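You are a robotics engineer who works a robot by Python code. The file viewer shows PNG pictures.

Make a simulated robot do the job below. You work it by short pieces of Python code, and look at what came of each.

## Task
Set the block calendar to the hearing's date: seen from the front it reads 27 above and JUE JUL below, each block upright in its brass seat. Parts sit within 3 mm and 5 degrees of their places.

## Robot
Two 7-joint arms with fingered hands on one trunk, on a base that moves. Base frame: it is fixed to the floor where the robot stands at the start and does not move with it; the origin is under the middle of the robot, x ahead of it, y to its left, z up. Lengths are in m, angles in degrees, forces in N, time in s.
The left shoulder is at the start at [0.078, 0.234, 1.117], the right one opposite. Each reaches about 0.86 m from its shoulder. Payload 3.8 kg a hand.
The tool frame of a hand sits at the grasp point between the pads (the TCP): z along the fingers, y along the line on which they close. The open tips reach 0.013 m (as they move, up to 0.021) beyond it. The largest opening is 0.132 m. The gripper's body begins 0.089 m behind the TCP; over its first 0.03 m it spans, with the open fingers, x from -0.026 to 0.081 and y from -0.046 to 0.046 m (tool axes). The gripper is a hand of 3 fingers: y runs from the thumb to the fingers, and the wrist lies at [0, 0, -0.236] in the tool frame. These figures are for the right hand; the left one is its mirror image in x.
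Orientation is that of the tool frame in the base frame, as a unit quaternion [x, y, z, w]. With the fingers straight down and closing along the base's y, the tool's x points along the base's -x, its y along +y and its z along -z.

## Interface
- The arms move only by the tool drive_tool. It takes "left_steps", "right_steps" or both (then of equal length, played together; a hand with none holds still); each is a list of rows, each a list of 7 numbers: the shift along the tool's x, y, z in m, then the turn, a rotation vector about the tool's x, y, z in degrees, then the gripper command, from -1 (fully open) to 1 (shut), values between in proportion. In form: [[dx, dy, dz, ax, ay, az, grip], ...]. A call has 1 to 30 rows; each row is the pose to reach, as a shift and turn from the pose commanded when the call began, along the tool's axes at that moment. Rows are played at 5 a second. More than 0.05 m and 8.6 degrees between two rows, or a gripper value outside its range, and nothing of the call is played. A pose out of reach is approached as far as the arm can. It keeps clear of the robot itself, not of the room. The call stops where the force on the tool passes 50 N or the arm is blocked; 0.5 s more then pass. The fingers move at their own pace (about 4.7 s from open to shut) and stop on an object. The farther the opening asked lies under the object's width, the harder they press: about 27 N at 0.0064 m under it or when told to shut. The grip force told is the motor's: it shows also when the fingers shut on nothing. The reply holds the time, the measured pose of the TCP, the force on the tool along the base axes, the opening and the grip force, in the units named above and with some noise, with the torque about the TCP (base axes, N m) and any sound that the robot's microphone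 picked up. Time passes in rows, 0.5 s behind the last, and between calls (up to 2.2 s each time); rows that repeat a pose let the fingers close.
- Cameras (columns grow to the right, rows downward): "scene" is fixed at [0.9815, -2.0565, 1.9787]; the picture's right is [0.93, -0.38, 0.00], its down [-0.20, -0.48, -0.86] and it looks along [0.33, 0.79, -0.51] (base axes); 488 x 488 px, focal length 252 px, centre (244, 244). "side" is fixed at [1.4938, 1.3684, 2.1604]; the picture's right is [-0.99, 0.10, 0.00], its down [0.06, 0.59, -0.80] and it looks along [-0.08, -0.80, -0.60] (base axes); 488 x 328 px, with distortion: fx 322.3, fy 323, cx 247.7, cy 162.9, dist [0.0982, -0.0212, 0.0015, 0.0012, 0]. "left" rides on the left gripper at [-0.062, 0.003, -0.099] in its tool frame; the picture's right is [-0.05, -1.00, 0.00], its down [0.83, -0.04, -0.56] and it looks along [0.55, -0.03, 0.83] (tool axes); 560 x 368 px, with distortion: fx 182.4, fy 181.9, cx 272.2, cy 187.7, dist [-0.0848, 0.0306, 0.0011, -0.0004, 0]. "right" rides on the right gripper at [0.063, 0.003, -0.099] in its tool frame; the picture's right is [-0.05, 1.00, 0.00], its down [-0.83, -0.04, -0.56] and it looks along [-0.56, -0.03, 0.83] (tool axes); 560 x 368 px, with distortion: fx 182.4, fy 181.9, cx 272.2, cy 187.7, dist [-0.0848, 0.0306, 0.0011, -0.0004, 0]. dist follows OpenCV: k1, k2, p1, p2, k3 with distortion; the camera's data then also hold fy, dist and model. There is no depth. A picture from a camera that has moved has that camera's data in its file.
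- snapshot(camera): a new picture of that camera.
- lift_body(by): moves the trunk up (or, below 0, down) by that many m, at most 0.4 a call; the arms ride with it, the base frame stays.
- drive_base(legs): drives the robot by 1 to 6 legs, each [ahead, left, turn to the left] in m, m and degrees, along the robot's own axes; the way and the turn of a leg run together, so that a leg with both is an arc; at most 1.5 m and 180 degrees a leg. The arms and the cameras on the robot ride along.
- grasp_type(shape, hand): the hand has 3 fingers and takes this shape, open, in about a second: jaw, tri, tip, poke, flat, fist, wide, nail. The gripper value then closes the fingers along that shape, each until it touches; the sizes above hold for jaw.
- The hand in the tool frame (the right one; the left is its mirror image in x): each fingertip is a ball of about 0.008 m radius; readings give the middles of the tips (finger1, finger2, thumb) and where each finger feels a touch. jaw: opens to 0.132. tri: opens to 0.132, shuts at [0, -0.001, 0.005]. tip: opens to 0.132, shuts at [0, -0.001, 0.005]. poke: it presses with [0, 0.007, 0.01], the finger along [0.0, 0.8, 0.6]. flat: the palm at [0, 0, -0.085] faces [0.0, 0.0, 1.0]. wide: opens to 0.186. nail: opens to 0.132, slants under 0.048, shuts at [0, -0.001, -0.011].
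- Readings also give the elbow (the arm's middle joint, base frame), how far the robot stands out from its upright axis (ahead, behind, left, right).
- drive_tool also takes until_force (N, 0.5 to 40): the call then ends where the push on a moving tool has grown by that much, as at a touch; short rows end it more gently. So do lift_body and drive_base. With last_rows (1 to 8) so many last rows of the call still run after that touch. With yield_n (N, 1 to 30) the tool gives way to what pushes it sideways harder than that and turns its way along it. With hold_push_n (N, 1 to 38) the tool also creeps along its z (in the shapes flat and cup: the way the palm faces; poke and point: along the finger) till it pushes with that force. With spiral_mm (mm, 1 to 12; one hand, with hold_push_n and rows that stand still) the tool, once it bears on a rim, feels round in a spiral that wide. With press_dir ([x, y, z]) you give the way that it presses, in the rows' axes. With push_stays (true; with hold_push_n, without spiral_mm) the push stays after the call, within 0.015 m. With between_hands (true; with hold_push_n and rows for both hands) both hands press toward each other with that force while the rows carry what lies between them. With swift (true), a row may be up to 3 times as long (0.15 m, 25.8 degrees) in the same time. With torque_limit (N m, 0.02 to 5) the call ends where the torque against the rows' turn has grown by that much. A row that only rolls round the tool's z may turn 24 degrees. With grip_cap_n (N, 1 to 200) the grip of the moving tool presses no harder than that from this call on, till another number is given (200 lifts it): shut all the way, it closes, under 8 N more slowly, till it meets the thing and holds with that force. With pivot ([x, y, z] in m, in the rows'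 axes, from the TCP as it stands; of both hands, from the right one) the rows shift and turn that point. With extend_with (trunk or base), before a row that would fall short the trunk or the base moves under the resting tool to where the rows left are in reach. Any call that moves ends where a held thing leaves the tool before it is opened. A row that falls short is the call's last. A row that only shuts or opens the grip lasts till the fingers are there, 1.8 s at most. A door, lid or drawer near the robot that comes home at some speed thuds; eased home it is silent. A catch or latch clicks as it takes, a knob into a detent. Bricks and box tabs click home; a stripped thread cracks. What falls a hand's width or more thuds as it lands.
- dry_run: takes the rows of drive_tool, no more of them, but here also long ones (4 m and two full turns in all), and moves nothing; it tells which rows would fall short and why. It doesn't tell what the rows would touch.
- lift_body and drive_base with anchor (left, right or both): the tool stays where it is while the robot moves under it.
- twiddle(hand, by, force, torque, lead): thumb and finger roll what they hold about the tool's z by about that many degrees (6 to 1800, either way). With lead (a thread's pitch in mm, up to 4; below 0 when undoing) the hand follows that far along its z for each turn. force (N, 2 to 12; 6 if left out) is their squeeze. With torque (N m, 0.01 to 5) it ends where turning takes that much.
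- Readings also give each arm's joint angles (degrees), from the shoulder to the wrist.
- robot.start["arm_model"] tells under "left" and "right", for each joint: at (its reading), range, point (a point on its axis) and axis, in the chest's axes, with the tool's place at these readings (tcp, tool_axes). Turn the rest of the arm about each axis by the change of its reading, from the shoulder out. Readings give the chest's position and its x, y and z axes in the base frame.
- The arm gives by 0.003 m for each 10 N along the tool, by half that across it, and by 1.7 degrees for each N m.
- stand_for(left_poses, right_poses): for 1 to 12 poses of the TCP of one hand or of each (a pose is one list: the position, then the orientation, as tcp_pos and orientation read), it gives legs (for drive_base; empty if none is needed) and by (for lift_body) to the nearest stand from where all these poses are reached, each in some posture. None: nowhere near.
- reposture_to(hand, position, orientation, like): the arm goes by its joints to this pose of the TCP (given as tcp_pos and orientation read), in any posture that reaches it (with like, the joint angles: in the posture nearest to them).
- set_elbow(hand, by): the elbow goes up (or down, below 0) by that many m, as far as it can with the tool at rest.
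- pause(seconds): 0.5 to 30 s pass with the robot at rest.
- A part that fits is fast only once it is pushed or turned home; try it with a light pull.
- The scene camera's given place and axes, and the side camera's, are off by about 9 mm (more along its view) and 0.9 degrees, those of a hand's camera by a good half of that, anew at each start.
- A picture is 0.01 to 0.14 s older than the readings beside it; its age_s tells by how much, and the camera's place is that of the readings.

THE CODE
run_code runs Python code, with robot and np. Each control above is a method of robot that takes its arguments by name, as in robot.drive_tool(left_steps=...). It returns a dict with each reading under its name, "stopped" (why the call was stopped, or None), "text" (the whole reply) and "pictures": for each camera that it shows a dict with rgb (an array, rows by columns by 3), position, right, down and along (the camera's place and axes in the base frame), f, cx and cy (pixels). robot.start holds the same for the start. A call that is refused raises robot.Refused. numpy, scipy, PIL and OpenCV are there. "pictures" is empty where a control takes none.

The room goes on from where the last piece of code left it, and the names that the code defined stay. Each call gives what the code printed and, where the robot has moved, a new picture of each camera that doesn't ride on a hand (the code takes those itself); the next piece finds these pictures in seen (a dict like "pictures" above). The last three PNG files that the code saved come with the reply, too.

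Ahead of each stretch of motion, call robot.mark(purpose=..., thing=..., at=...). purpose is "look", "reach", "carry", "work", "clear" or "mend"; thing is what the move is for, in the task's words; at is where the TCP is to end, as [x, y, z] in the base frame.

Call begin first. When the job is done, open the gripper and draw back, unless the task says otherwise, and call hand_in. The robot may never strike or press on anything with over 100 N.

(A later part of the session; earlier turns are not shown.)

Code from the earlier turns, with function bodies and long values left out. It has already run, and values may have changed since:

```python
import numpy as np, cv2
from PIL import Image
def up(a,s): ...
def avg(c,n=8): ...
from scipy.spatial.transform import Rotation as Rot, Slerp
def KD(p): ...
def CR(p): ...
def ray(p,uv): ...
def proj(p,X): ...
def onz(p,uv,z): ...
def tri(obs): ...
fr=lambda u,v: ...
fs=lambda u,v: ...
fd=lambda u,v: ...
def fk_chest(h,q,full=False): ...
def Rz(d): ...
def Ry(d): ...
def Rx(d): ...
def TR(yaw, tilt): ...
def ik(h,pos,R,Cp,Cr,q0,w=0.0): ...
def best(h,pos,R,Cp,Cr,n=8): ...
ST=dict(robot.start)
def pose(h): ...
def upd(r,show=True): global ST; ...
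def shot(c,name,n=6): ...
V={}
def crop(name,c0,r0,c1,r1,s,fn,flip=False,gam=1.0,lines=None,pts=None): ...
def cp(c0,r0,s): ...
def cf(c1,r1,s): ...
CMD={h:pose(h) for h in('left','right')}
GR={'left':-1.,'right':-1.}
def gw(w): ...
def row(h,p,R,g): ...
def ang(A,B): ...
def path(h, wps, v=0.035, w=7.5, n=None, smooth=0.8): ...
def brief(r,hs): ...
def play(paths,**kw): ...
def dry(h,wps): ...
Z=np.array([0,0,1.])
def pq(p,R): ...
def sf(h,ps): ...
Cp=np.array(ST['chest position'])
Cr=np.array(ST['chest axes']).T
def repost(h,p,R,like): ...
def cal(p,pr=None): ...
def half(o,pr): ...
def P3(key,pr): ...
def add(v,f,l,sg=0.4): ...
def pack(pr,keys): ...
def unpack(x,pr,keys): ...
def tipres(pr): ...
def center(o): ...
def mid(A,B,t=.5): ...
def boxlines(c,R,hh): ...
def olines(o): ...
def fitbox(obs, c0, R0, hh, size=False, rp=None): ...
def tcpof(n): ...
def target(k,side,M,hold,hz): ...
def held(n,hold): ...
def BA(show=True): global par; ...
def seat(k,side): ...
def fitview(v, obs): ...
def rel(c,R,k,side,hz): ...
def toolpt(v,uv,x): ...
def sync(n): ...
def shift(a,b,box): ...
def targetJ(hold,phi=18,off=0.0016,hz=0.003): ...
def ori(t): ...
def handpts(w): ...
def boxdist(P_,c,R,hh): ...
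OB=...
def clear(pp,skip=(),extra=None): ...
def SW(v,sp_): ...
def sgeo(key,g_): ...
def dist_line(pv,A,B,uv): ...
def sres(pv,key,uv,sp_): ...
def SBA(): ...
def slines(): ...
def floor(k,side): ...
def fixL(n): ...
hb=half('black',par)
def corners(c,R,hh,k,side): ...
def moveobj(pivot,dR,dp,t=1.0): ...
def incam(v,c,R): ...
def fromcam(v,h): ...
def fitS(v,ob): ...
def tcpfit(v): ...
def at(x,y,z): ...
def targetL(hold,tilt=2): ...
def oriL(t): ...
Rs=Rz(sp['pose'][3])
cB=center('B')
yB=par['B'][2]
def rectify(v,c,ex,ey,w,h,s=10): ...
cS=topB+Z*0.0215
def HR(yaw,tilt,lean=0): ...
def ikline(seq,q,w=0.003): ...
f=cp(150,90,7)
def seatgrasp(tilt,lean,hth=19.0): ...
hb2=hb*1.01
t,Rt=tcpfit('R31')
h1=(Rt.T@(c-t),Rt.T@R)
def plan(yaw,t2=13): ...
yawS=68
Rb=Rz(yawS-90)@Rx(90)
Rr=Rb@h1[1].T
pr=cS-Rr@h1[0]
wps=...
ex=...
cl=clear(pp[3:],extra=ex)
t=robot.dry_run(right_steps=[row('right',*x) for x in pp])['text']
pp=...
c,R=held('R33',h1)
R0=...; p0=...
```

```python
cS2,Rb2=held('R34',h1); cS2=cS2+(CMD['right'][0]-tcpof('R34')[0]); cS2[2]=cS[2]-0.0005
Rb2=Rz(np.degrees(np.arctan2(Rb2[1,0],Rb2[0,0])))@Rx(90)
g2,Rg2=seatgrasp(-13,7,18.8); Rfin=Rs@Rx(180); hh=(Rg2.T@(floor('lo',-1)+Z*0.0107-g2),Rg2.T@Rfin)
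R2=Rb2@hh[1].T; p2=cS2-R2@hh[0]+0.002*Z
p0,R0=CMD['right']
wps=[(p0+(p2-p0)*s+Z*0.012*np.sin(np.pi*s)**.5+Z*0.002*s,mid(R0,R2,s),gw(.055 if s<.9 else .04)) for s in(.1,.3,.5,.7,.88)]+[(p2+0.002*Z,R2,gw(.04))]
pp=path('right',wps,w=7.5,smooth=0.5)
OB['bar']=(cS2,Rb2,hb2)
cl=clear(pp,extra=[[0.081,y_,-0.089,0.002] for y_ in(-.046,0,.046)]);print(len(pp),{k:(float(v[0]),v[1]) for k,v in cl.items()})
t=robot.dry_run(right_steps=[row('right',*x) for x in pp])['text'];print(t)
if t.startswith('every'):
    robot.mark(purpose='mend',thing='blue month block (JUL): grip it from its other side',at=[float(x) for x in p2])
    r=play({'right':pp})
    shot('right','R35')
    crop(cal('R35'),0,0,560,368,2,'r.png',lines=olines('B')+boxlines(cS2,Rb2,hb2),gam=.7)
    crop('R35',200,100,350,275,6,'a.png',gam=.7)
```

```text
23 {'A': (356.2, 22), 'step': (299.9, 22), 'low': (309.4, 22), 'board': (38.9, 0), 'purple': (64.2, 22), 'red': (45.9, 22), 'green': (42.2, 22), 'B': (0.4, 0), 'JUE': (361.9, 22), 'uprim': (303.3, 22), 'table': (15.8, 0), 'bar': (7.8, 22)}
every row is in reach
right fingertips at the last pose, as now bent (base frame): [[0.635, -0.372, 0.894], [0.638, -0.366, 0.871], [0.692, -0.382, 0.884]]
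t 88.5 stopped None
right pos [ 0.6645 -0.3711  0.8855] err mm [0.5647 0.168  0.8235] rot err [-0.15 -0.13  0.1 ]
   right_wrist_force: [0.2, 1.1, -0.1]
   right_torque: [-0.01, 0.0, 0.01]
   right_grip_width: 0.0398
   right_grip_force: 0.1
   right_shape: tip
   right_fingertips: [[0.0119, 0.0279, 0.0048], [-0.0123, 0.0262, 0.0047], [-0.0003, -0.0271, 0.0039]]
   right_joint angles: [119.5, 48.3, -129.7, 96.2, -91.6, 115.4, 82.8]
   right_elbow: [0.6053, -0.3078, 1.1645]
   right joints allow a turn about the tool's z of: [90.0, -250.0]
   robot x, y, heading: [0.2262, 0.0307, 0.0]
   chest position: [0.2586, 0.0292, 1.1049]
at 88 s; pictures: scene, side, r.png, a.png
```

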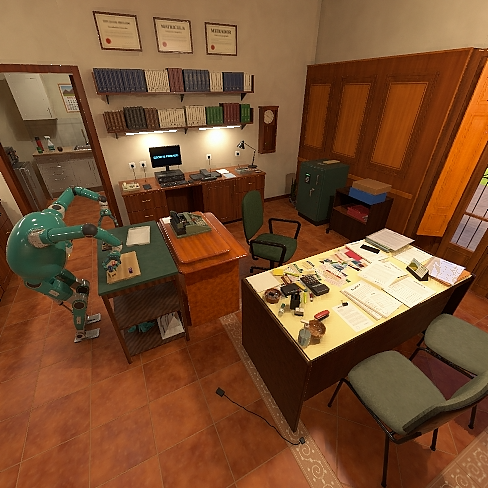

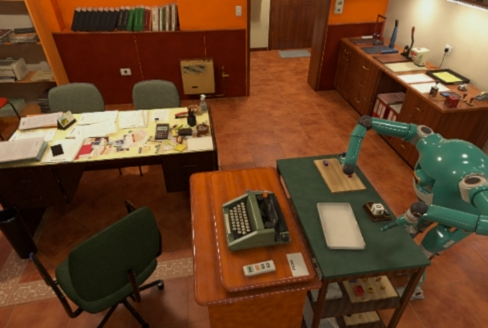

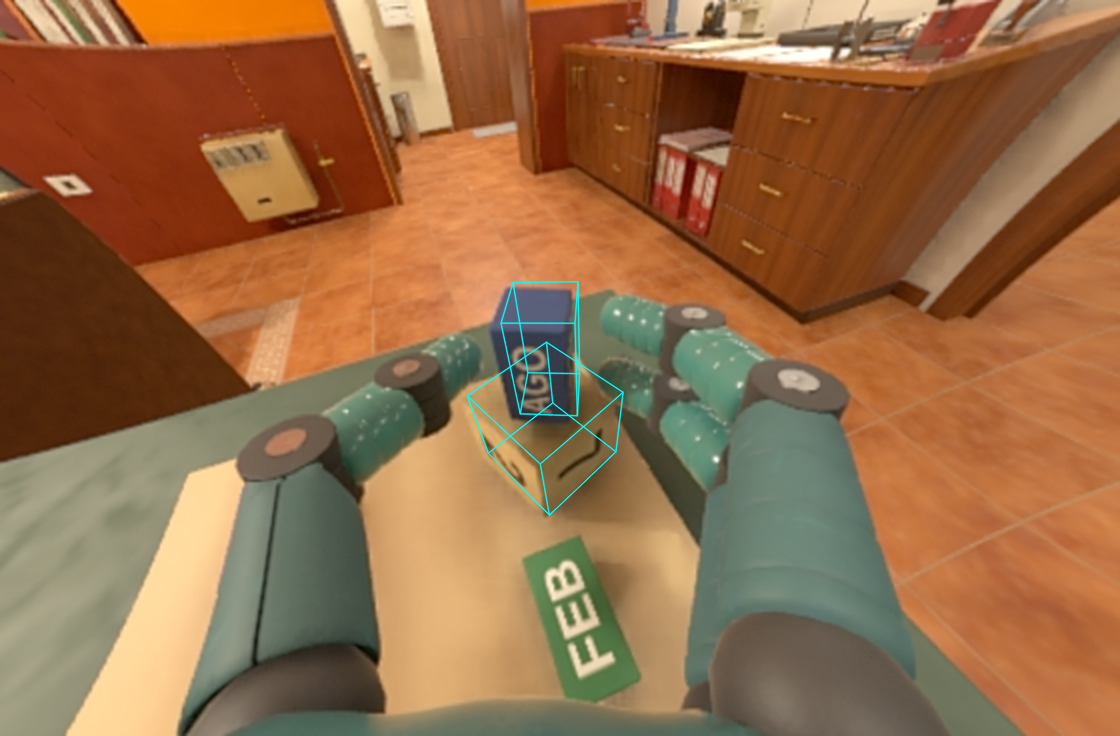

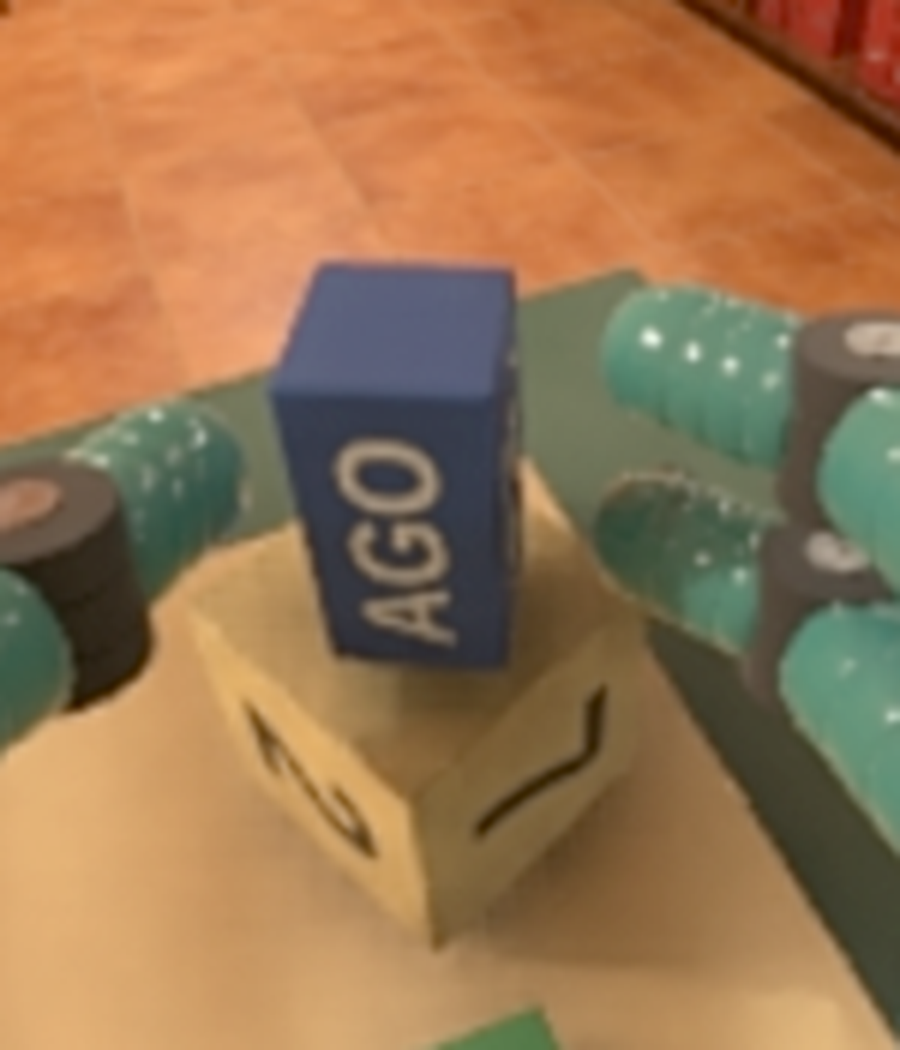

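```python
f=cp(200,100,6)
c,R=fitbox([('R35',k,f(*u)) for k,u in[((1,1,1),(320,263)),((-1,1,1),(515,267)),((1,1,-1),(271,390)),((-1,1,-1),(493,398)),((1,-1,-1),(334,657)),((-1,-1,-1),(505,668))]],cS2,Rb2,hb2,rp=1.0)
t,Rt=tcpof('R35')
print('tips in bar frame',[(R.T@(t+Rt@x-c)*1000).round(1) for x in np.array([[.012,.0173,.005],[-.012,.0173,.005],[0,-.0175,.004]])])
print('wanted',[(hh[1].T@(x-hh[0])*1000).round(1) for x in np.array([[.012,.0173,.005],[-.012,.0173,.005],[0,-.0175,.004]])])
R2=R@hh[1].T; p2=c-R2@hh[0]+0.0015*Z
print('move',(p2-t)*1000,Rot.from_matrix(R2@Rt.T).as_rotvec(degrees=True))
RBo=Rz(yB)
Image.fromarray(rectify('R35',cB+RBo@[0,0.0217,0],-RBo[:,0],Z,60,60)).save('a.png')
```

```text
shift mm [ 3.3601  1.409  -0.6474] turn [-0.5817 -0.4013 -1.8693] res [-0.29  0.13 -0.2  -0.01  0.16 -0.02  0.22 -0.12  0.02 -0.05  0.04  0.1  -0.23 -0.16 -0.75]
tips in bar frame [array([-17.8,  15.6,   3.8]), array([-18.2,  -7.8,  -1.7]), array([16.3,  4.8, -5.2])]
wanted [array([-17.4,  11.1,  -0.3]), array([-17.4, -12.3,  -5.7]), array([17. ,  0.6, -8.1])]
move [ 2.1659  2.8561 -2.8834] [-0.4546 -0.3137 -1.8408]
at 88 s; pictures: a.png
```

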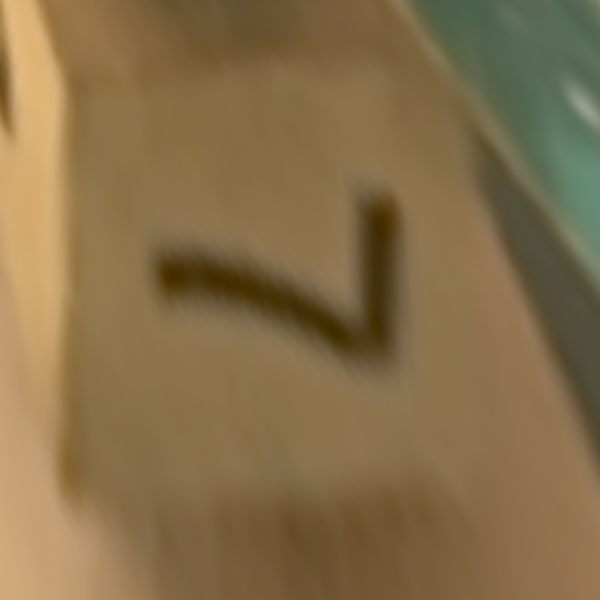

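```python
hc2=incam('R35',c,R); cS2,Rb2=c,R
p0,R0=CMD['right']; Q=R2@Rt.T; d=(p2-t)+0.0005*Z
r=play({'right':[(p0+d*s,mid(R0,Q@R0,s),gw(w)) for s,w in[(.55,.035),(1,.03)]]})
shot('right','R36')
def track(a,b,box,uvs):
    c0,r0,c1,r1=box; G=lambda n:cv2.cvtColor(V[n]['rgb'],cv2.COLOR_RGB2LAB).astype(np.float32)
    A,B=G(a),G(b); m=cv2.matchTemplate(B[r0-25:r1+25,c0-25:c1+25],A[r0:r1,c0:c1],cv2.TM_CCOEFF_NORMED); j=cv2.minMaxLoc(m)[3]
    W=np.array([[1,0,c0+j[0]-25],[0,1,r0+j[1]-25]],np.float32); cc,W=cv2.findTransformECC(A[r0:r1,c0:c1,0],B[...,0],W,cv2.MOTION_AFFINE,(3,100,1e-6),None,3); print('cc',cc)
    return [W@np.array([u[0]-c0,u[1]-r0,1]) for u in uvs]
crop('R36',200,100,350,275,6,'a.png',gam=.7)
```

```text
t 89.4 stopped None
right pos [ 0.6672 -0.368   0.883 ] err mm [1.0988 0.4119 0.707 ] rot err [-0.19 -0.05 -0.03]
   right_wrist_force: [0.5, -1.2, -0.1]
   right_torque: [0.0, 0.02, -0.02]
   right_grip_width: 0.0318
   right_grip_force: 5.0
   right_shape: tip
   right_fingertips: [[0.0119, 0.0233, 0.0052], [-0.0113, 0.0231, 0.0041], [0.0002, -0.0241, 0.0028]]
   right_joint angles: [118.6, 47.3, -129.3, 93.7, -90.5, 116.1, 82.9]
   right_elbow: [0.6108, -0.3017, 1.1576]
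   right joints allow a turn about the tool's z of: [90.0, -250.0]
   robot x, y, heading: [0.2262, 0.0307, 0.0]
   chest position: [0.2588, 0.0293, 1.1048]
at 89 s; pictures: scene, side, a.png
```

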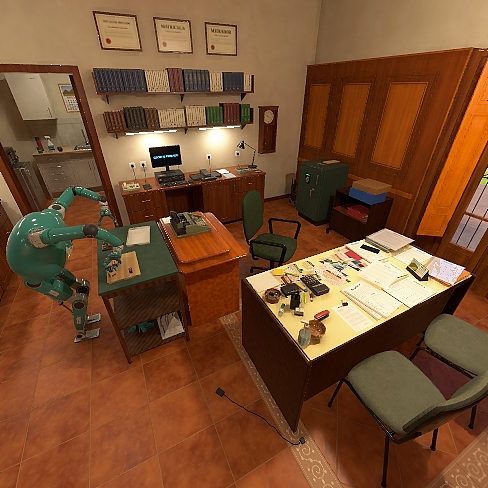

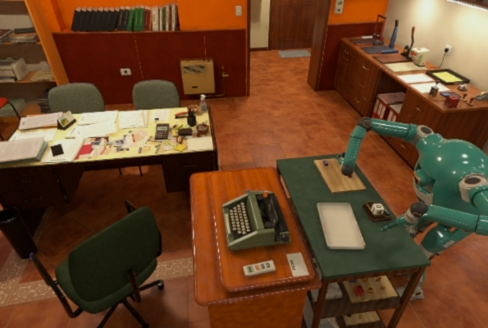

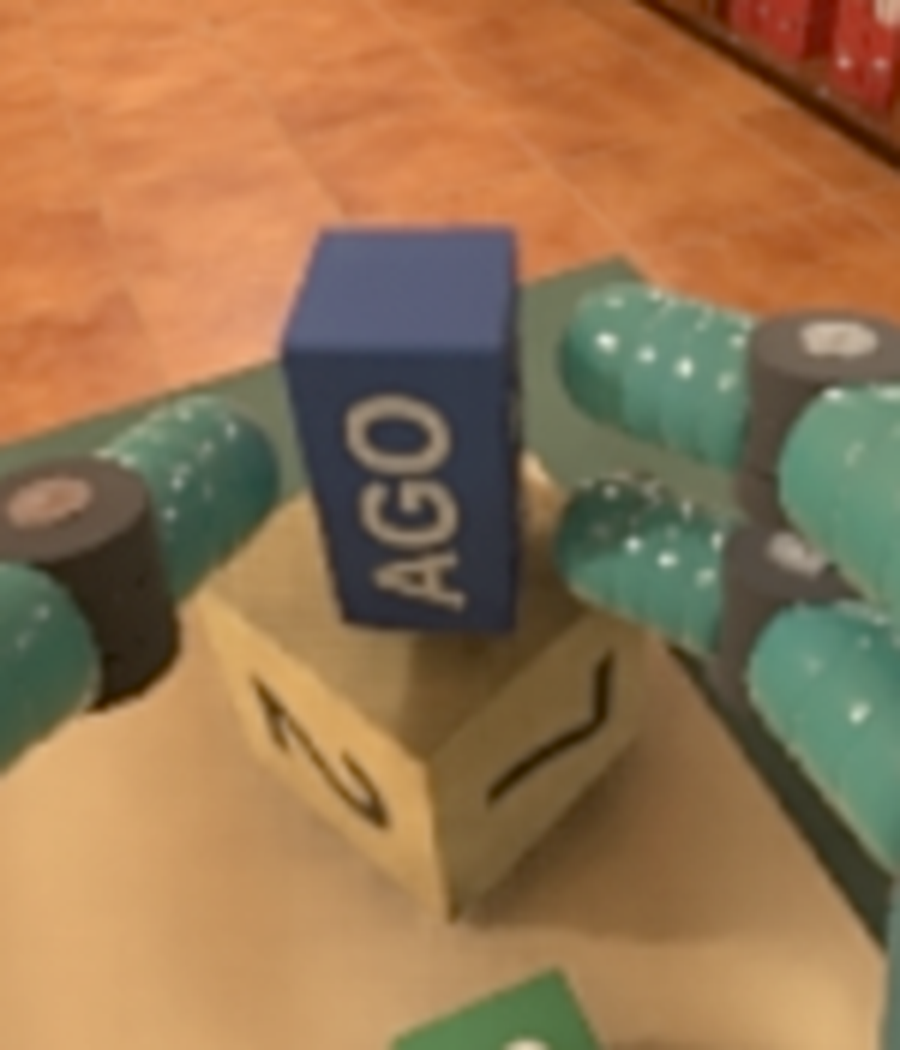

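```python
c,R=fitbox([('R36',k,f(*u)) for k,u in[((1,1,1),(320,229)),((-1,1,1),(517,228)),((1,1,-1),(281,352)),((-1,1,-1),(503,352)),((1,-1,-1),(342,624)),((-1,-1,-1),(513,633))]],cS2,Rb2,hb2,rp=1.0)
t,Rt=tcpof('R36')
tp=np.array([(R.T@(t+Rt@x-c)*1000).round(1) for x in np.array([[.012,.0173,.005],[-.012,.0173,.005],[0,-.0175,.004]])]);print(tp)
p0,R0=CMD['right']; dd=np.clip(-8.0-tp[2,2],-1.5,1.5); p1=p0+R[:,2]*dd*1e-3
r=play({'right':[(p1,R0,gw(.026)),(p1,R0,gw(.013)),(p1,R0,gw(.013))]},grip_cap_n=9)
shot('right','R37');crop('R37',200,100,350,275,6,'a.png',gam=.7)
```

```text
shift mm [-0.3163  1.6413  0.8892] turn [-0.7259  0.0882 -0.1719] res [ 0.12  0.05 -0.16  0.02 -0.04 -0.21  0.04  0.08 -0.01  0.21  0.05 -0.11 -0.29  0.04 -0.07]
[[-17.5  13.1  -0. ]
 [-17.6 -10.3  -5.6]
 [ 16.8   2.5  -8.1]]
t 91.3 stopped None
right pos [ 0.6664 -0.368   0.8822] err mm [ 0.3395  0.5032 -0.0949] rot err [-0.14 -0.03  0.27]
   right_wrist_force: [0.6, 0.0, -0.5]
   right_mean force: [-0.34, -0.12, -0.16]
   right_torque: [0.04, 0.0, -0.02]
   right_grip_width: 0.0195
   right_grip_force: 9.0
   right_shape: tip
   right_fingertips: [[0.012, 0.0166, 0.005], [-0.0117, 0.0169, 0.0055], [0.0, -0.0178, 0.0027]]
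   right_touch: [[0.0113, 0.0114, 0.0064], [-0.0119, 0.0111, 0.0045], [0.0004, -0.0114, 0.0026]]
   right_joint angles: [119.9, 46.1, -131.8, 93.6, -89.1, 114.1, 82.9]
   right_elbow: [0.612, -0.297, 1.1647]
   right joints allow a turn about the tool's z of: [90.0, -250.0]
   robot x, y, heading: [0.2262, 0.0307, 0.0]
   chest position: [0.2586, 0.0293, 1.1053]
at 91 s; pictures: scene, side, a.png
```

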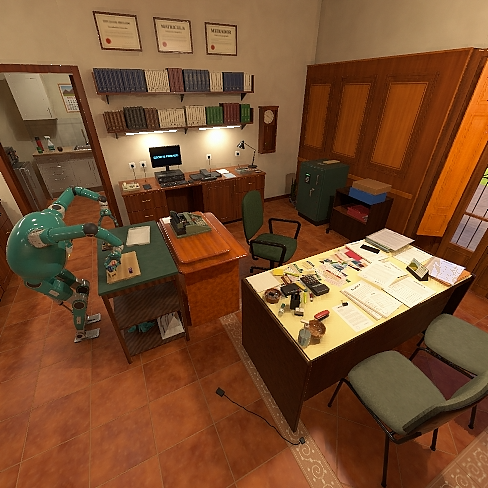

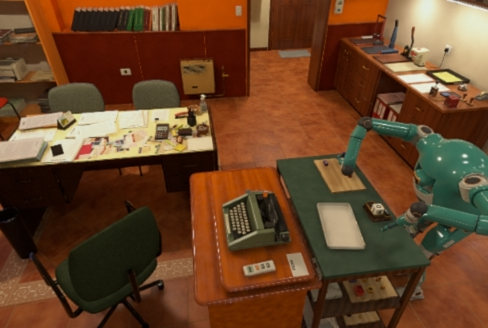

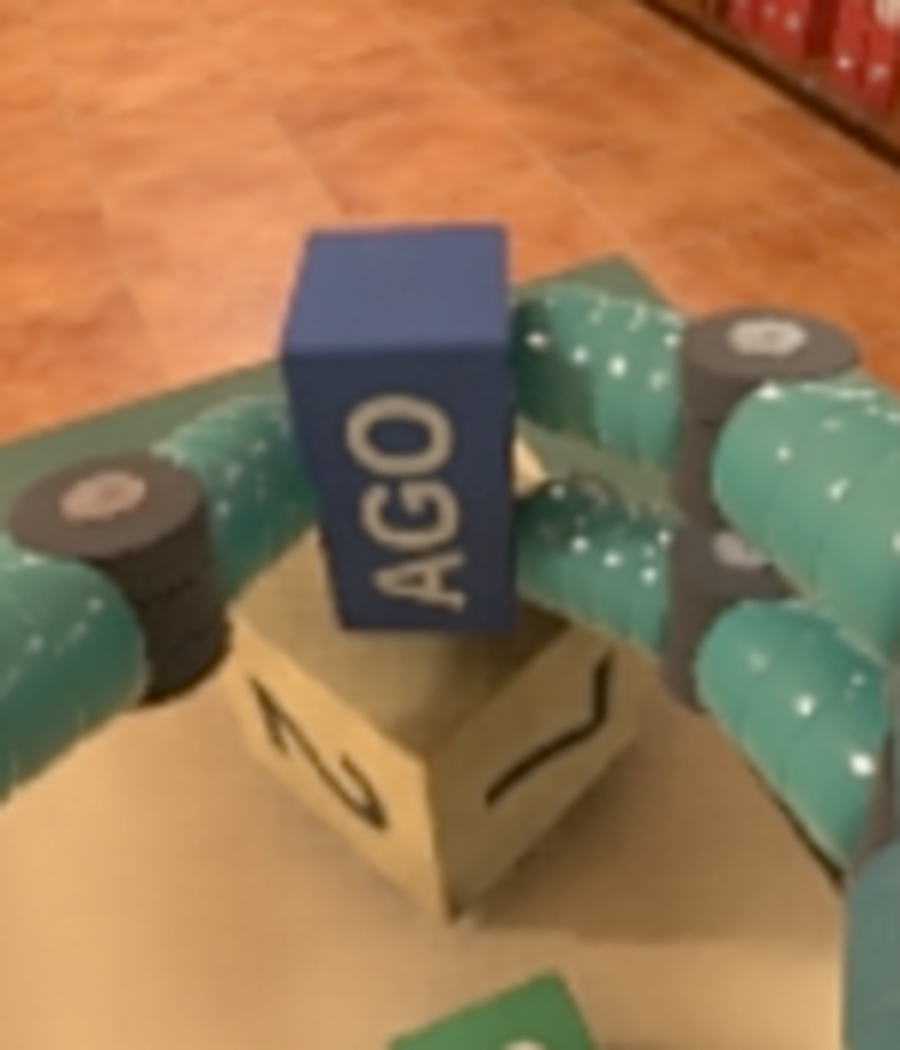

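```python
c,R=fitbox([('R37',k,f(*u)) for k,u in[((1,1,1),(307,230)),((-1,1,1),(505,222)),((1,1,-1),(281,355)),((-1,1,-1),(508,345)),((1,-1,-1),(340,629)),((-1,-1,-1),(515,632))]],cS2,Rb2,hb2,rp=2.0)
t,Rt=tcpof('R37'); h2=(Rt.T@(c-t),Rt.T@R@Rx(180))   # bar frame as it is to lie
print([(h2[1].T@(x-h2[0])*1000).round(1) for x in V['R37']['tips']])
OB.pop('bar')
ML=np.eye(3)
for tl in(2,4,5):
    pLp,RLp=targetL(h2,tl); print(tl,pLp,RLp[:,2],[{k:float(v[0]) for k,v in clear([(pLp,RLp,gw(w))]).items() if k in('A','step','uprim','low','JUE')} for w in(.019,.025)])
pLp,RLp=targetL(h2,3.5)
sync('R37'); p0,R0=CMD['right']
wps=[(p0+np.array([0,0.006,0.025]),mid(R0,RLp,.06)),(np.array([0.635,-0.15,0.90]),mid(R0,RLp,.6)),(pLp+np.array([-0.004,-0.014,0.04]),RLp),(pLp+0.0105*Z,RLp)]
pp=path('right',wps,w=7,v=0.03,smooth=0.45)
ex=[[*(h2[0]+h2[1]@[a_,s,b_]),0.001] for s in(-.0217,0,.0217) for a_ in(-.0107,.0107) for b_ in(-.0107,.0107)]
cl=clear(pp[1:],extra=ex);print(len(pp),{k:(float(v[0]),v[1]) for k,v in cl.items()})
t=robot.dry_run(right_steps=[row('right',*x) for x in pp])['text'];print(t)
if t.startswith('every'):
    robot.mark(purpose='carry',thing='blue month block (JUL) to the right lower seat',at=[float(x) for x in pLp])
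    r=play({'right':pp})
    shot('right','R38');shot('left','L38');fixL('L38')
    shift('R37','R38',(253,160,283,203))
    crop('R38',150,90,340,250,7,'a.png',gam=.6)
    crop(cal('L38'),220,190,310,280,12,'b.png',gam=.5)
```

```text
shift mm [0.038  1.334  0.8211] turn [-0.8133 -0.1178  3.6897] res [ 0.12 -0.    0.2   0.05 -0.18 -0.28 -0.14  0.24  0.1   0.38 -0.05 -0.38 -0.16 -0.02  0.74]
[array([-17.1, -12.2,   0.2]), array([-17.3,  11. ,   5.3]), array([17.1, -1.7,  7.3])]
2 [0.5849 0.0659 0.8377] [ 0.0779  0.2383 -0.9681] [{'A': 28.9, 'step': 3.0, 'low': -0.7, 'JUE': 12.3, 'uprim': 2.9}, {'A': 27.9, 'step': 0.3, 'low': 1.0, 'JUE': 13.6, 'uprim': 0.8}]
4 [0.5842 0.0658 0.838 ] [ 0.1116  0.2407 -0.9642] [{'A': 29.4, 'step': 4.3, 'low': -0.7, 'JUE': 12.6, 'uprim': 4.6}, {'A': 28.3, 'step': 1.7, 'low': 1.0, 'JUE': 13.9, 'uprim': 2.6}]
5 [0.5838 0.0658 0.8382] [ 0.1283  0.2419 -0.9618] [{'A': 29.7, 'step': 5.0, 'low': -0.7, 'JUE': 12.7, 'uprim': 5.5}, {'A': 28.6, 'step': 2.4, 'low': 1.0, 'JUE': 14.1, 'uprim': 3.5}]
19 {'A': (30.0, 17), 'step': (10.2, 17), 'low': (5.9, 17), 'board': (50.3, 9), 'purple': (86.1, 0), 'red': (33.3, 5), 'green': (36.4, 3), 'B': (17.7, 0), 'JUE': (8.0, 17), 'uprim': (11.4, 17), 'table': (24.3, 17)}
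every row is in reach
right fingertips at the last pose, as now bent (base frame): [[0.57, 0.055, 0.84], [0.568, 0.079, 0.846], [0.603, 0.068, 0.849]]
t 95.5 stopped None
right pos [0.5854 0.0682 0.8499] err mm [1.0375 2.3742 1.4518] rot err [ 0.11  0.29 -0.21]
   right_wrist_force: [-0.2, 0.1, 0.5]
   right_torque: [-0.03, 0.0, 0.05]
   right_grip_width: 0.0188
   right_grip_force: 9.0
   right_shape: tip
   right_fingertips: [[0.012, 0.0166, 0.005], [-0.0117, 0.0169, 0.0055], [-0.0004, -0.0182, 0.0041]]
   right_touch: [[0.0113, 0.0102, 0.0061], [-0.0115, 0.0114, 0.0054], [0.0005, -0.0111, 0.0023]]
   right_joint angles: [121.7, 42.7, -95.5, 125.8, -100.0, 57.4, 109.1]
   right_elbow: [0.6182, -0.2643, 1.1852]
   right joints allow a turn about the tool's z of: [60.0, -280.0]
   robot x, y, heading: [0.2262, 0.0307, 0.0]
   chest position: [0.2585, 0.0316, 1.1064]
L3 L38 cc 0.973 shift px [0.2275 0.0551] deg 0.15178786
R37 R38 cc 0.899 shift px [-0.2509  0.1269] deg -0.68480146
at 96 s; pictures: scene, side, a.png, b.png
```

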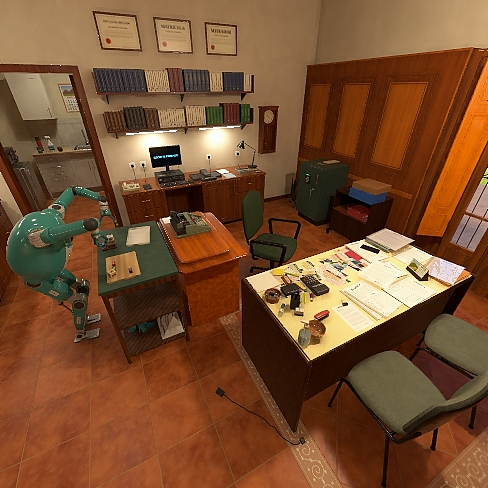

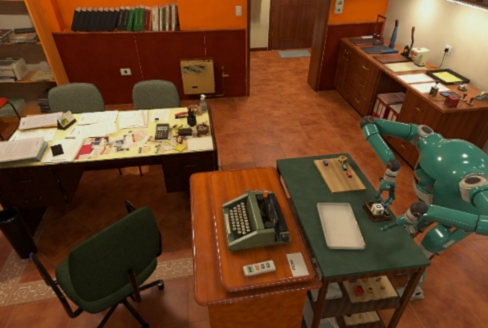

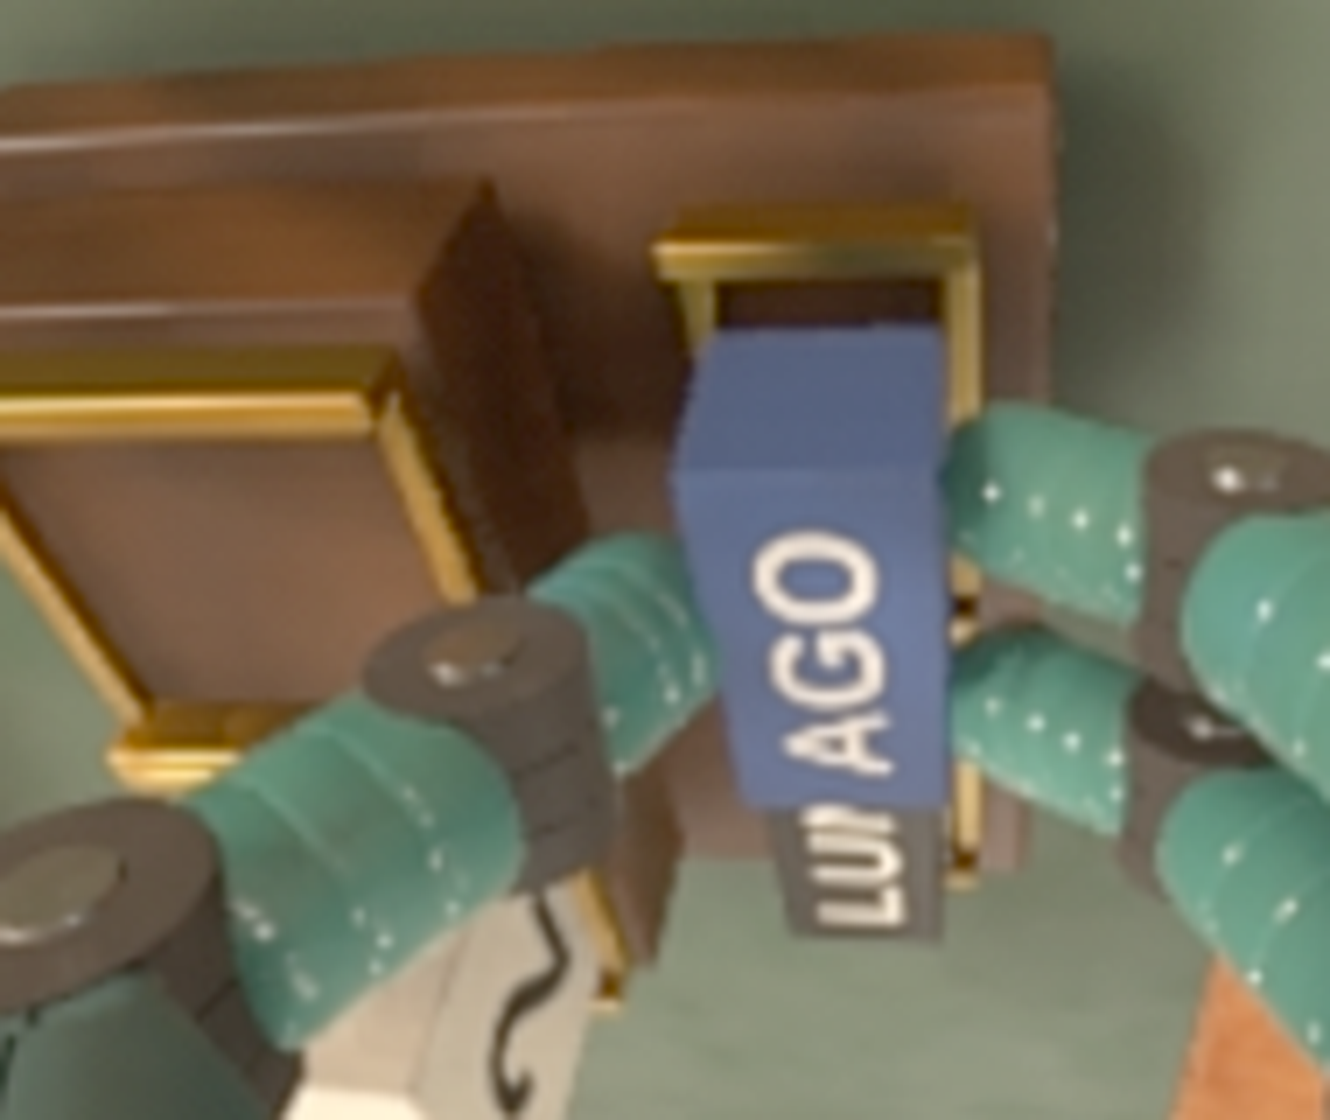

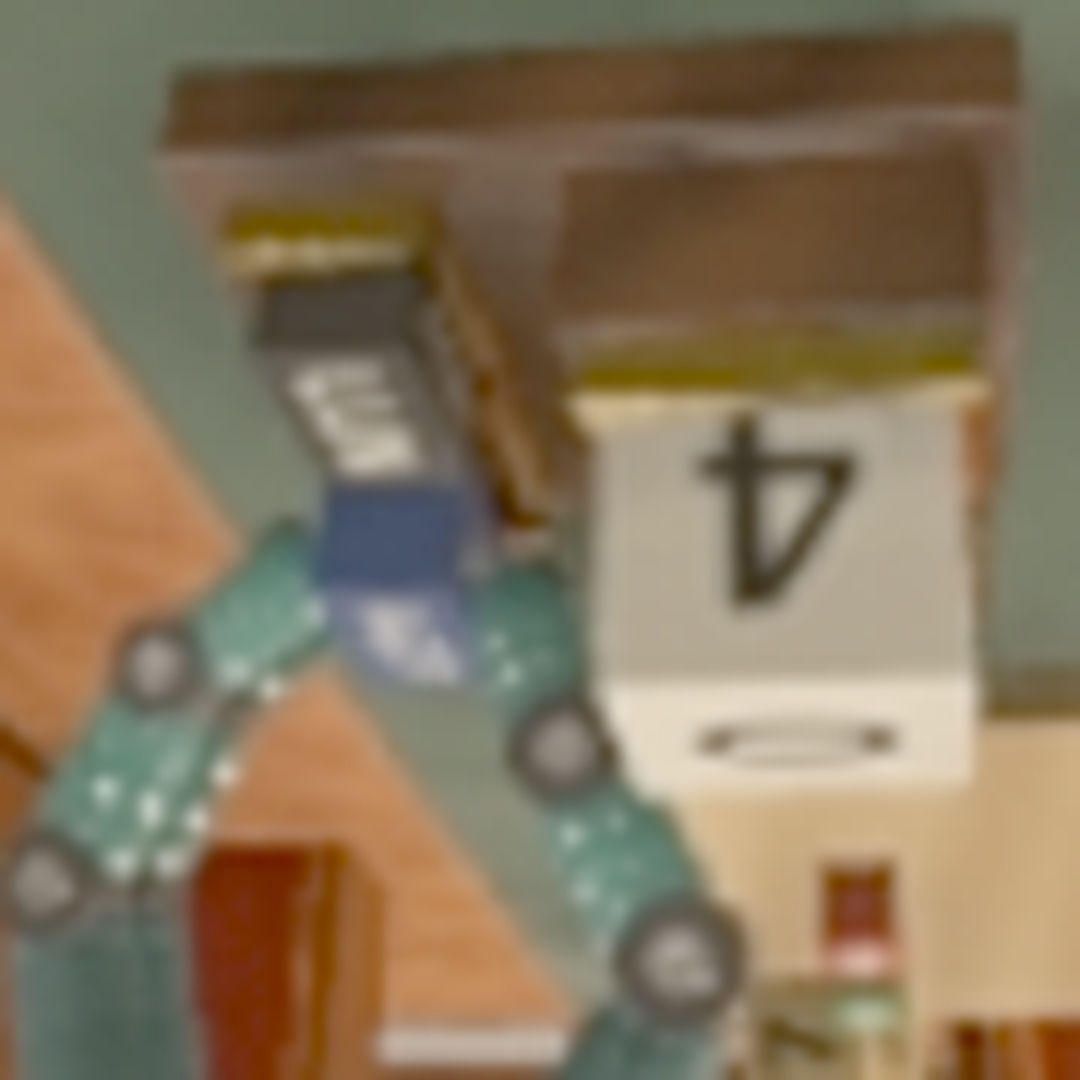

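```python
f=cp(150,90,7)
fitS('R38',[(k,f(*u)) for k,u in[(('end','lo',1,-1),(655,262)),(('end','lo',-1,-1),(978,256))]*2+[(('end','lo',-1,1),(977,878)),(('fb','lo',-1),(963,320)),(('fb','lo',-1),(964,400)),(('fb','lo',-1),(965,830)),(('fb','lo',1),(697,305)),(('side','up',-1),(10,420)),(('end','up',-1,-1),(372,413)),(('fb','up',-1),(457,585)),(('fb','up',1),(10,530)),(('fb','up',1),(128,700))]])
c0,R0=held('R38',h2); t,Rt=tcpfit('R38'); corners(t+Rt@h2[0],Rt@h2[1],hb2,'lo',-1)
obs=[('R38',k,f(*u)) for k,u in[((1,-1,-1),(707,330)),((-1,-1,-1),(942,325)),((1,-1,1),(668,472)),((-1,-1,1),(942,468)),((1,1,1),(745,806)),((-1,1,1),(951,808))]]
c,R=fitbox(obs,c0,R0,hb2,rp=2);corners(c,R,hb2,'lo',-1)
hcL=incam('R38',c,R)
```

```text
R38 [ 1.8316  1.087   0.3233 -0.0549  0.01   -0.1116] res px [ 1.  -0.2 -0.6 -0.   1.  -0.2 -0.6 -0.  -0.1 -0.2 -0.3 -0.3  0.3  0.5  0.1  0.   0.3  0.2 -0.8 -0.5]
    (1, 1, -1) [ 9.61 23.55 13.93]
    (1, -1, -1) [  9.57 -19.76  13.83]
    (-1, 1, -1) [-11.75  23.57  12.67]
    (-1, -1, -1) [-11.78 -19.74  12.57]
    turn [-3.38  0.13 -0.05] (pitch,roll,yaw)
shift mm [-1.9701 -0.5269  1.8028] turn [0.447  0.8172 0.2428] res [ 0.1   0.04  0.1  -0.36  0.3   0.25 -0.29 -0.07 -0.15  0.19 -0.1  -0.04  0.09  0.16  0.05]
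    (1, 1, -1) [ 9.21 22.08 15.26]
    (1, -1, -1) [  9.29 -21.23  14.81]
    (-1, 1, -1) [-12.17  22.05  14.32]
    (-1, -1, -1) [-12.09 -21.26  13.87]
    turn [-2.52  0.59  0.1 ] (pitch,roll,yaw)
at 96 s; pictures: none, as the robot has not moved
```

```python
d=Rs@np.array([0.0009,-0.0016,0]); dR=Rs@Rx(-0.3)@Ry(-0.7)@Rs.T
pp=[moveobj(c+R@(hb*[0,0,-1]),dR,d*t-Z*z*1e-3,t) for t,z in[(.6,1),(1,2.8),(1,4)]]
r=play({'right':pp},until_force=2.5)
shot('right','R39');shot('left','L39');fixL('L39')
shift('R38','R39',(253,160,283,203))
crop('R39',150,90,340,250,7,'a.png',gam=.6)
crop(cal('L39'),220,190,310,280,12,'b.png',gam=.5)
```

```text
t 96.4 stopped None
right pos [0.5859 0.0647 0.8467] err mm [0.7251 0.3373 2.2551] rot err [ 0.14  0.1  -0.17]
   right_wrist_force: [-0.3, 0.2, 0.2]
   right_torque: [-0.05, 0.03, -0.01]
   right_grip_width: 0.0188
   right_grip_force: 8.3
   right_shape: tip
   right_fingertips: [[0.012, 0.0166, 0.005], [-0.0117, 0.0169, 0.0055], [-0.0004, -0.0182, 0.0041]]
   right_touch: [[0.0107, 0.0108, 0.0064], [-0.0121, 0.011, 0.0058], [-0.0005, -0.0115, 0.0028]]
   right_joint angles: [121.5, 42.6, -96.0, 126.3, -101.7, 57.8, 110.1]
   right_elbow: [0.6156, -0.2635, 1.1858]
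   right joints allow a turn about the tool's z of: [70.0, -290.0]
   robot x, y, heading: [0.2262, 0.0307, 0.0]
   chest position: [0.2586, 0.0316, 1.1064]
L3 L39 cc 0.952 shift px [0.3618 0.0544] deg 0.28725046
R38 R39 cc 0.999 shift px [0.0191 0.0027] deg 0.02556565
at 96 s; pictures: scene, side, a.png, b.png
```

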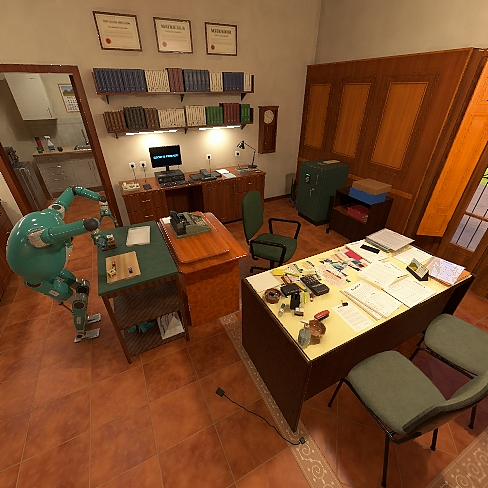

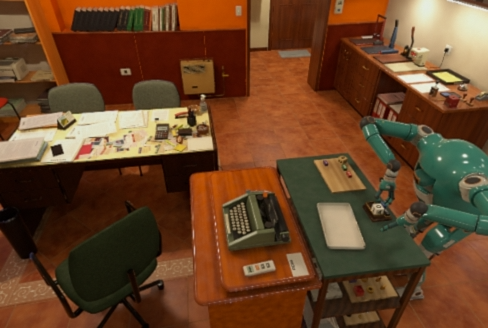

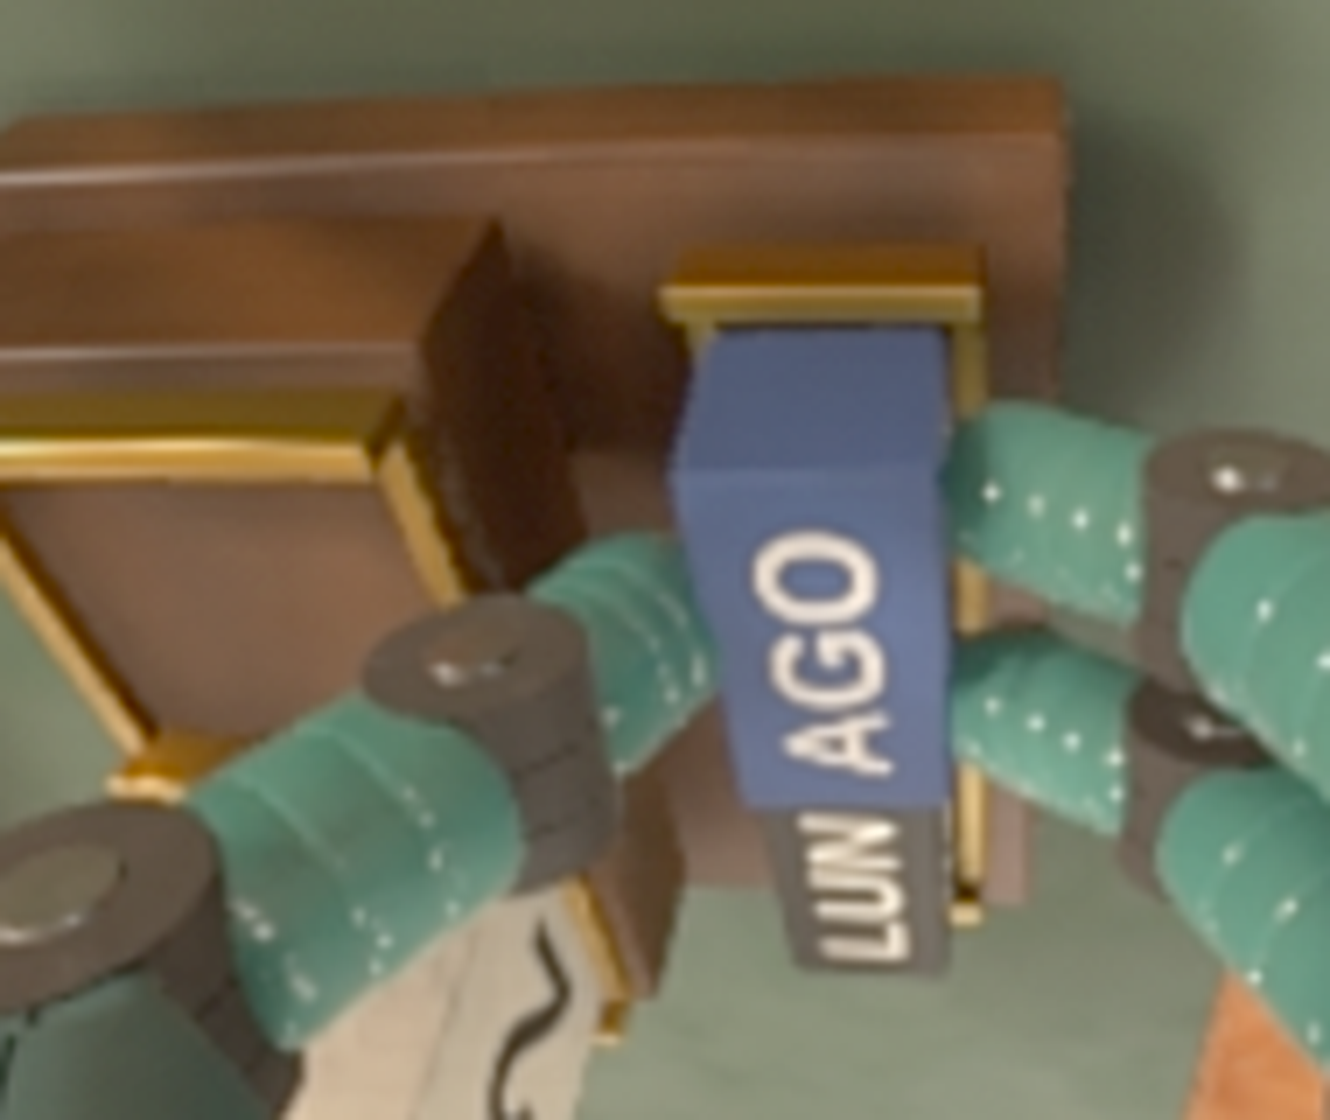

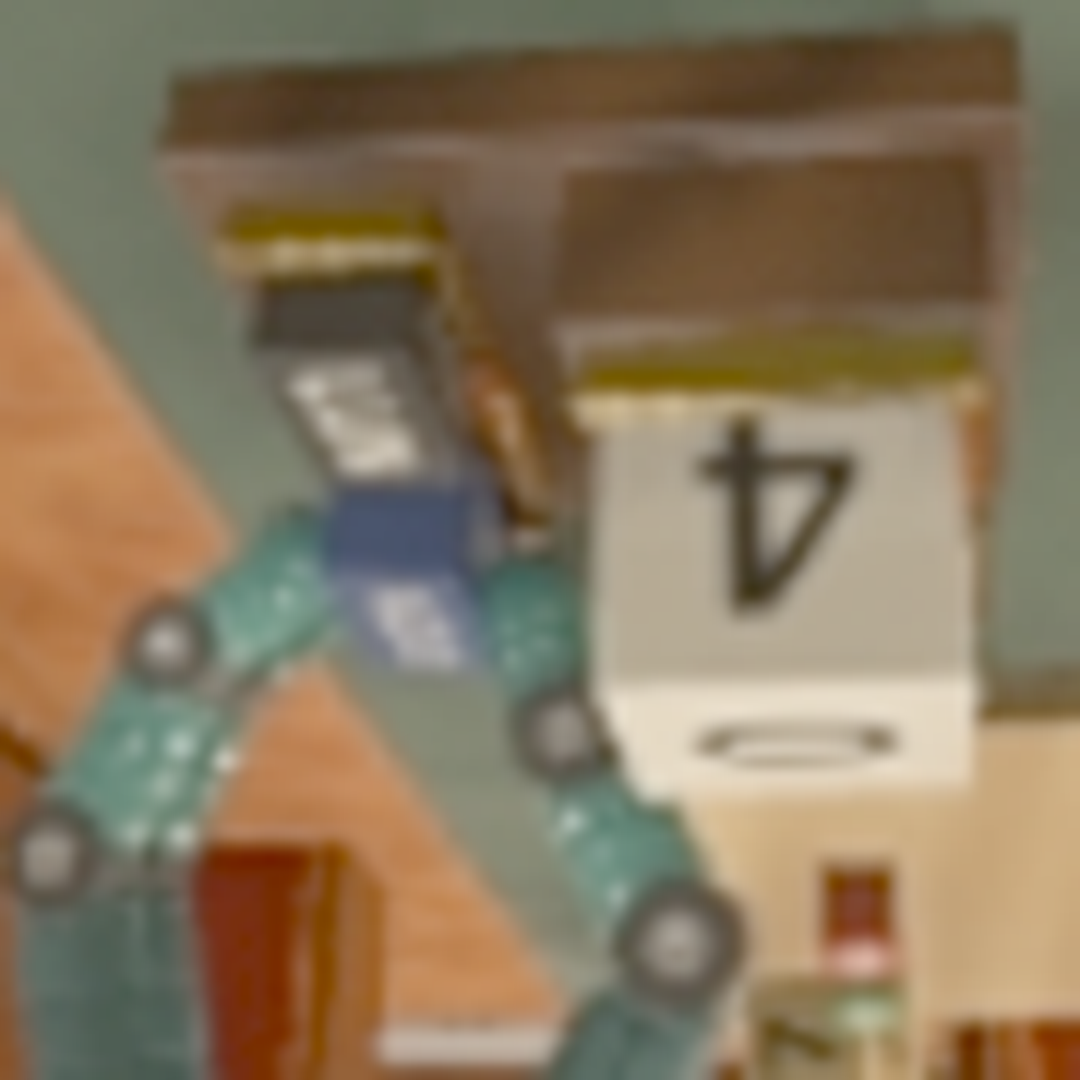

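```python
fitS('R39',[(k,f(*u)) for k,u in[(('end','lo',1,-1),(662,306)),(('end','lo',-1,-1),(982,303))]*2+[(('end','lo',-1,1),(982,913)),(('fb','lo',-1),(970,380)),(('fb','lo',-1),(972,600)),(('fb','lo',-1),(969,850)),(('side','up',-1),(10,464)),(('end','up',-1,-1),(372,460)),(('fb','up',-1),(440,580)),(('fb','up',1),(10,565)),(('fb','up',1),(128,730))]])
t,Rt=tcpfit('R39'); corners(t+Rt@h2[0],Rt@h2[1],hb2,'lo',-1)
c,R=fromcam('R39',hcL);corners(c,R,hb2,'lo',-1)
shift('L29','L39',(252,237,259,243))
crop('R39',236,118,306,162,16,'a.png',gam=.6)
crop(cal('R39'),236,118,306,162,16,'b.png',gam=.6,lines=boxlines(c,R,hb2)+slines())
```

```text
R39 [ 1.3134 -0.0915 -0.0037 -0.0077 -0.0259 -0.0233] res px [ 0.7 -0.2 -0.3  0.   0.7 -0.2 -0.3  0.  -0.2 -0.1 -0.4 -0.3  0.4 -0.2  0.1  0.3  0.1 -0.5 -0.3]
    (1, 1, -1) [10.32 20.91 10.11]
    (1, -1, -1) [ 10.24 -22.4   10.33]
    (-1, 1, -1) [-11.02  20.94   8.56]
    (-1, -1, -1) [-11.09 -22.37   8.77]
    turn [-4.16 -0.29 -0.1 ] (pitch,roll,yaw)
    (1, 1, -1) [ 9.9  19.45 11.44]
    (1, -1, -1) [  9.94 -23.86  11.31]
    (-1, 1, -1) [-11.46  19.43  10.21]
    (-1, -1, -1) [-11.42 -23.88  10.08]
    turn [-3.3   0.17  0.05] (pitch,roll,yaw)
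Traceback (most recent call last):
  File "code78", line 5, in <module>
    shift('L29','L39',(252,237,259,243))
    ~~~~~^^^^^^^^^^^^^^^^^^^^^^^^^^^^^^^
  File "code34", line 5, in shift
    W=np.eye(2,3,dtype=np.float32); cc,W=cv2.findTransformECC(A,B,W,cv2.MOTION_EUCLIDEAN,(3,100,1e-6),None,3); print(a,b,'cc',round(cc,3),'shift px',W[:,2],'deg',np.degrees(W[1,0]))
                                         ~~~~~~~~~~~~~~~~~~~~^^^^^^^^^^^^^^^^^^^^^^^^^^^^^^^^^^^^^^^^^^^^^^^^
cv2.error: OpenCV(4.12.0) /io/opencv/modules/video/src/ecc.cpp:589: error: (-7:Iterations do not converge) The algorithm stopped before its convergence. The correlation is going to be minimized. Images may be uncorrelated or non-overlapped in function 'findTransformECC'
at 96 s; pictures: none, as the robot has not moved
```

```python
d=Rs@np.array([0.0003,0.0011,0])
pp=[moveobj(c,np.eye(3),d*t-Z*z*1e-3,t) for t,z in[(.8,0.7),(1,2),(1,3.5),(1,5.2),(1,6.6),(1,7.7),(1,8.6),(1,9.3),(1,10)]]
r=play({'right':pp},until_force=3)
shot('right','R40');shot('left','L40');fixL('L40')
shift('R39','R40',(253,160,283,203))
crop('R40',150,90,340,250,7,'a.png',gam=.6)
crop(cal('L40'),220,190,310,280,12,'b.png',gam=.5)
```

```text
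t 98.5 stopped None
right pos [0.5844 0.0657 0.8366] err mm [-0.9961  0.2188  2.1551] rot err [ 0.14  0.1  -0.17]
   right_wrist_force: [-0.6, -1.1, 2.1]
   right_torque: [-0.01, 0.0, -0.03]
   right_grip_width: 0.0189
   right_grip_force: 9.7
   right_shape: tip
   right_fingertips: [[0.0118, 0.0158, 0.0053], [-0.0117, 0.0169, 0.0055], [-0.0004, -0.0182, 0.0041]]
   right_touch: [[0.0114, 0.0116, 0.0082], [-0.0123, 0.0106, 0.0062], [0.0002, -0.0121, 0.0026]]
   right_joint angles: [120.4, 41.8, -96.6, 125.8, -103.3, 57.5, 110.6]
   right_elbow: [0.6185, -0.2608, 1.176]
   right joints allow a turn about the tool's z of: [70.0, -360.0]
   robot x, y, heading: [0.2262, 0.0307, 0.0]
   chest position: [0.2585, 0.0316, 1.1065]
L3 L40 cc 0.974 shift px [0.1354 0.0973] deg 0.12997137
R39 R40 cc 0.996 shift px [-0.2478  0.1283] deg -0.10597451
at 98 s; pictures: scene, side, a.png, b.png
```

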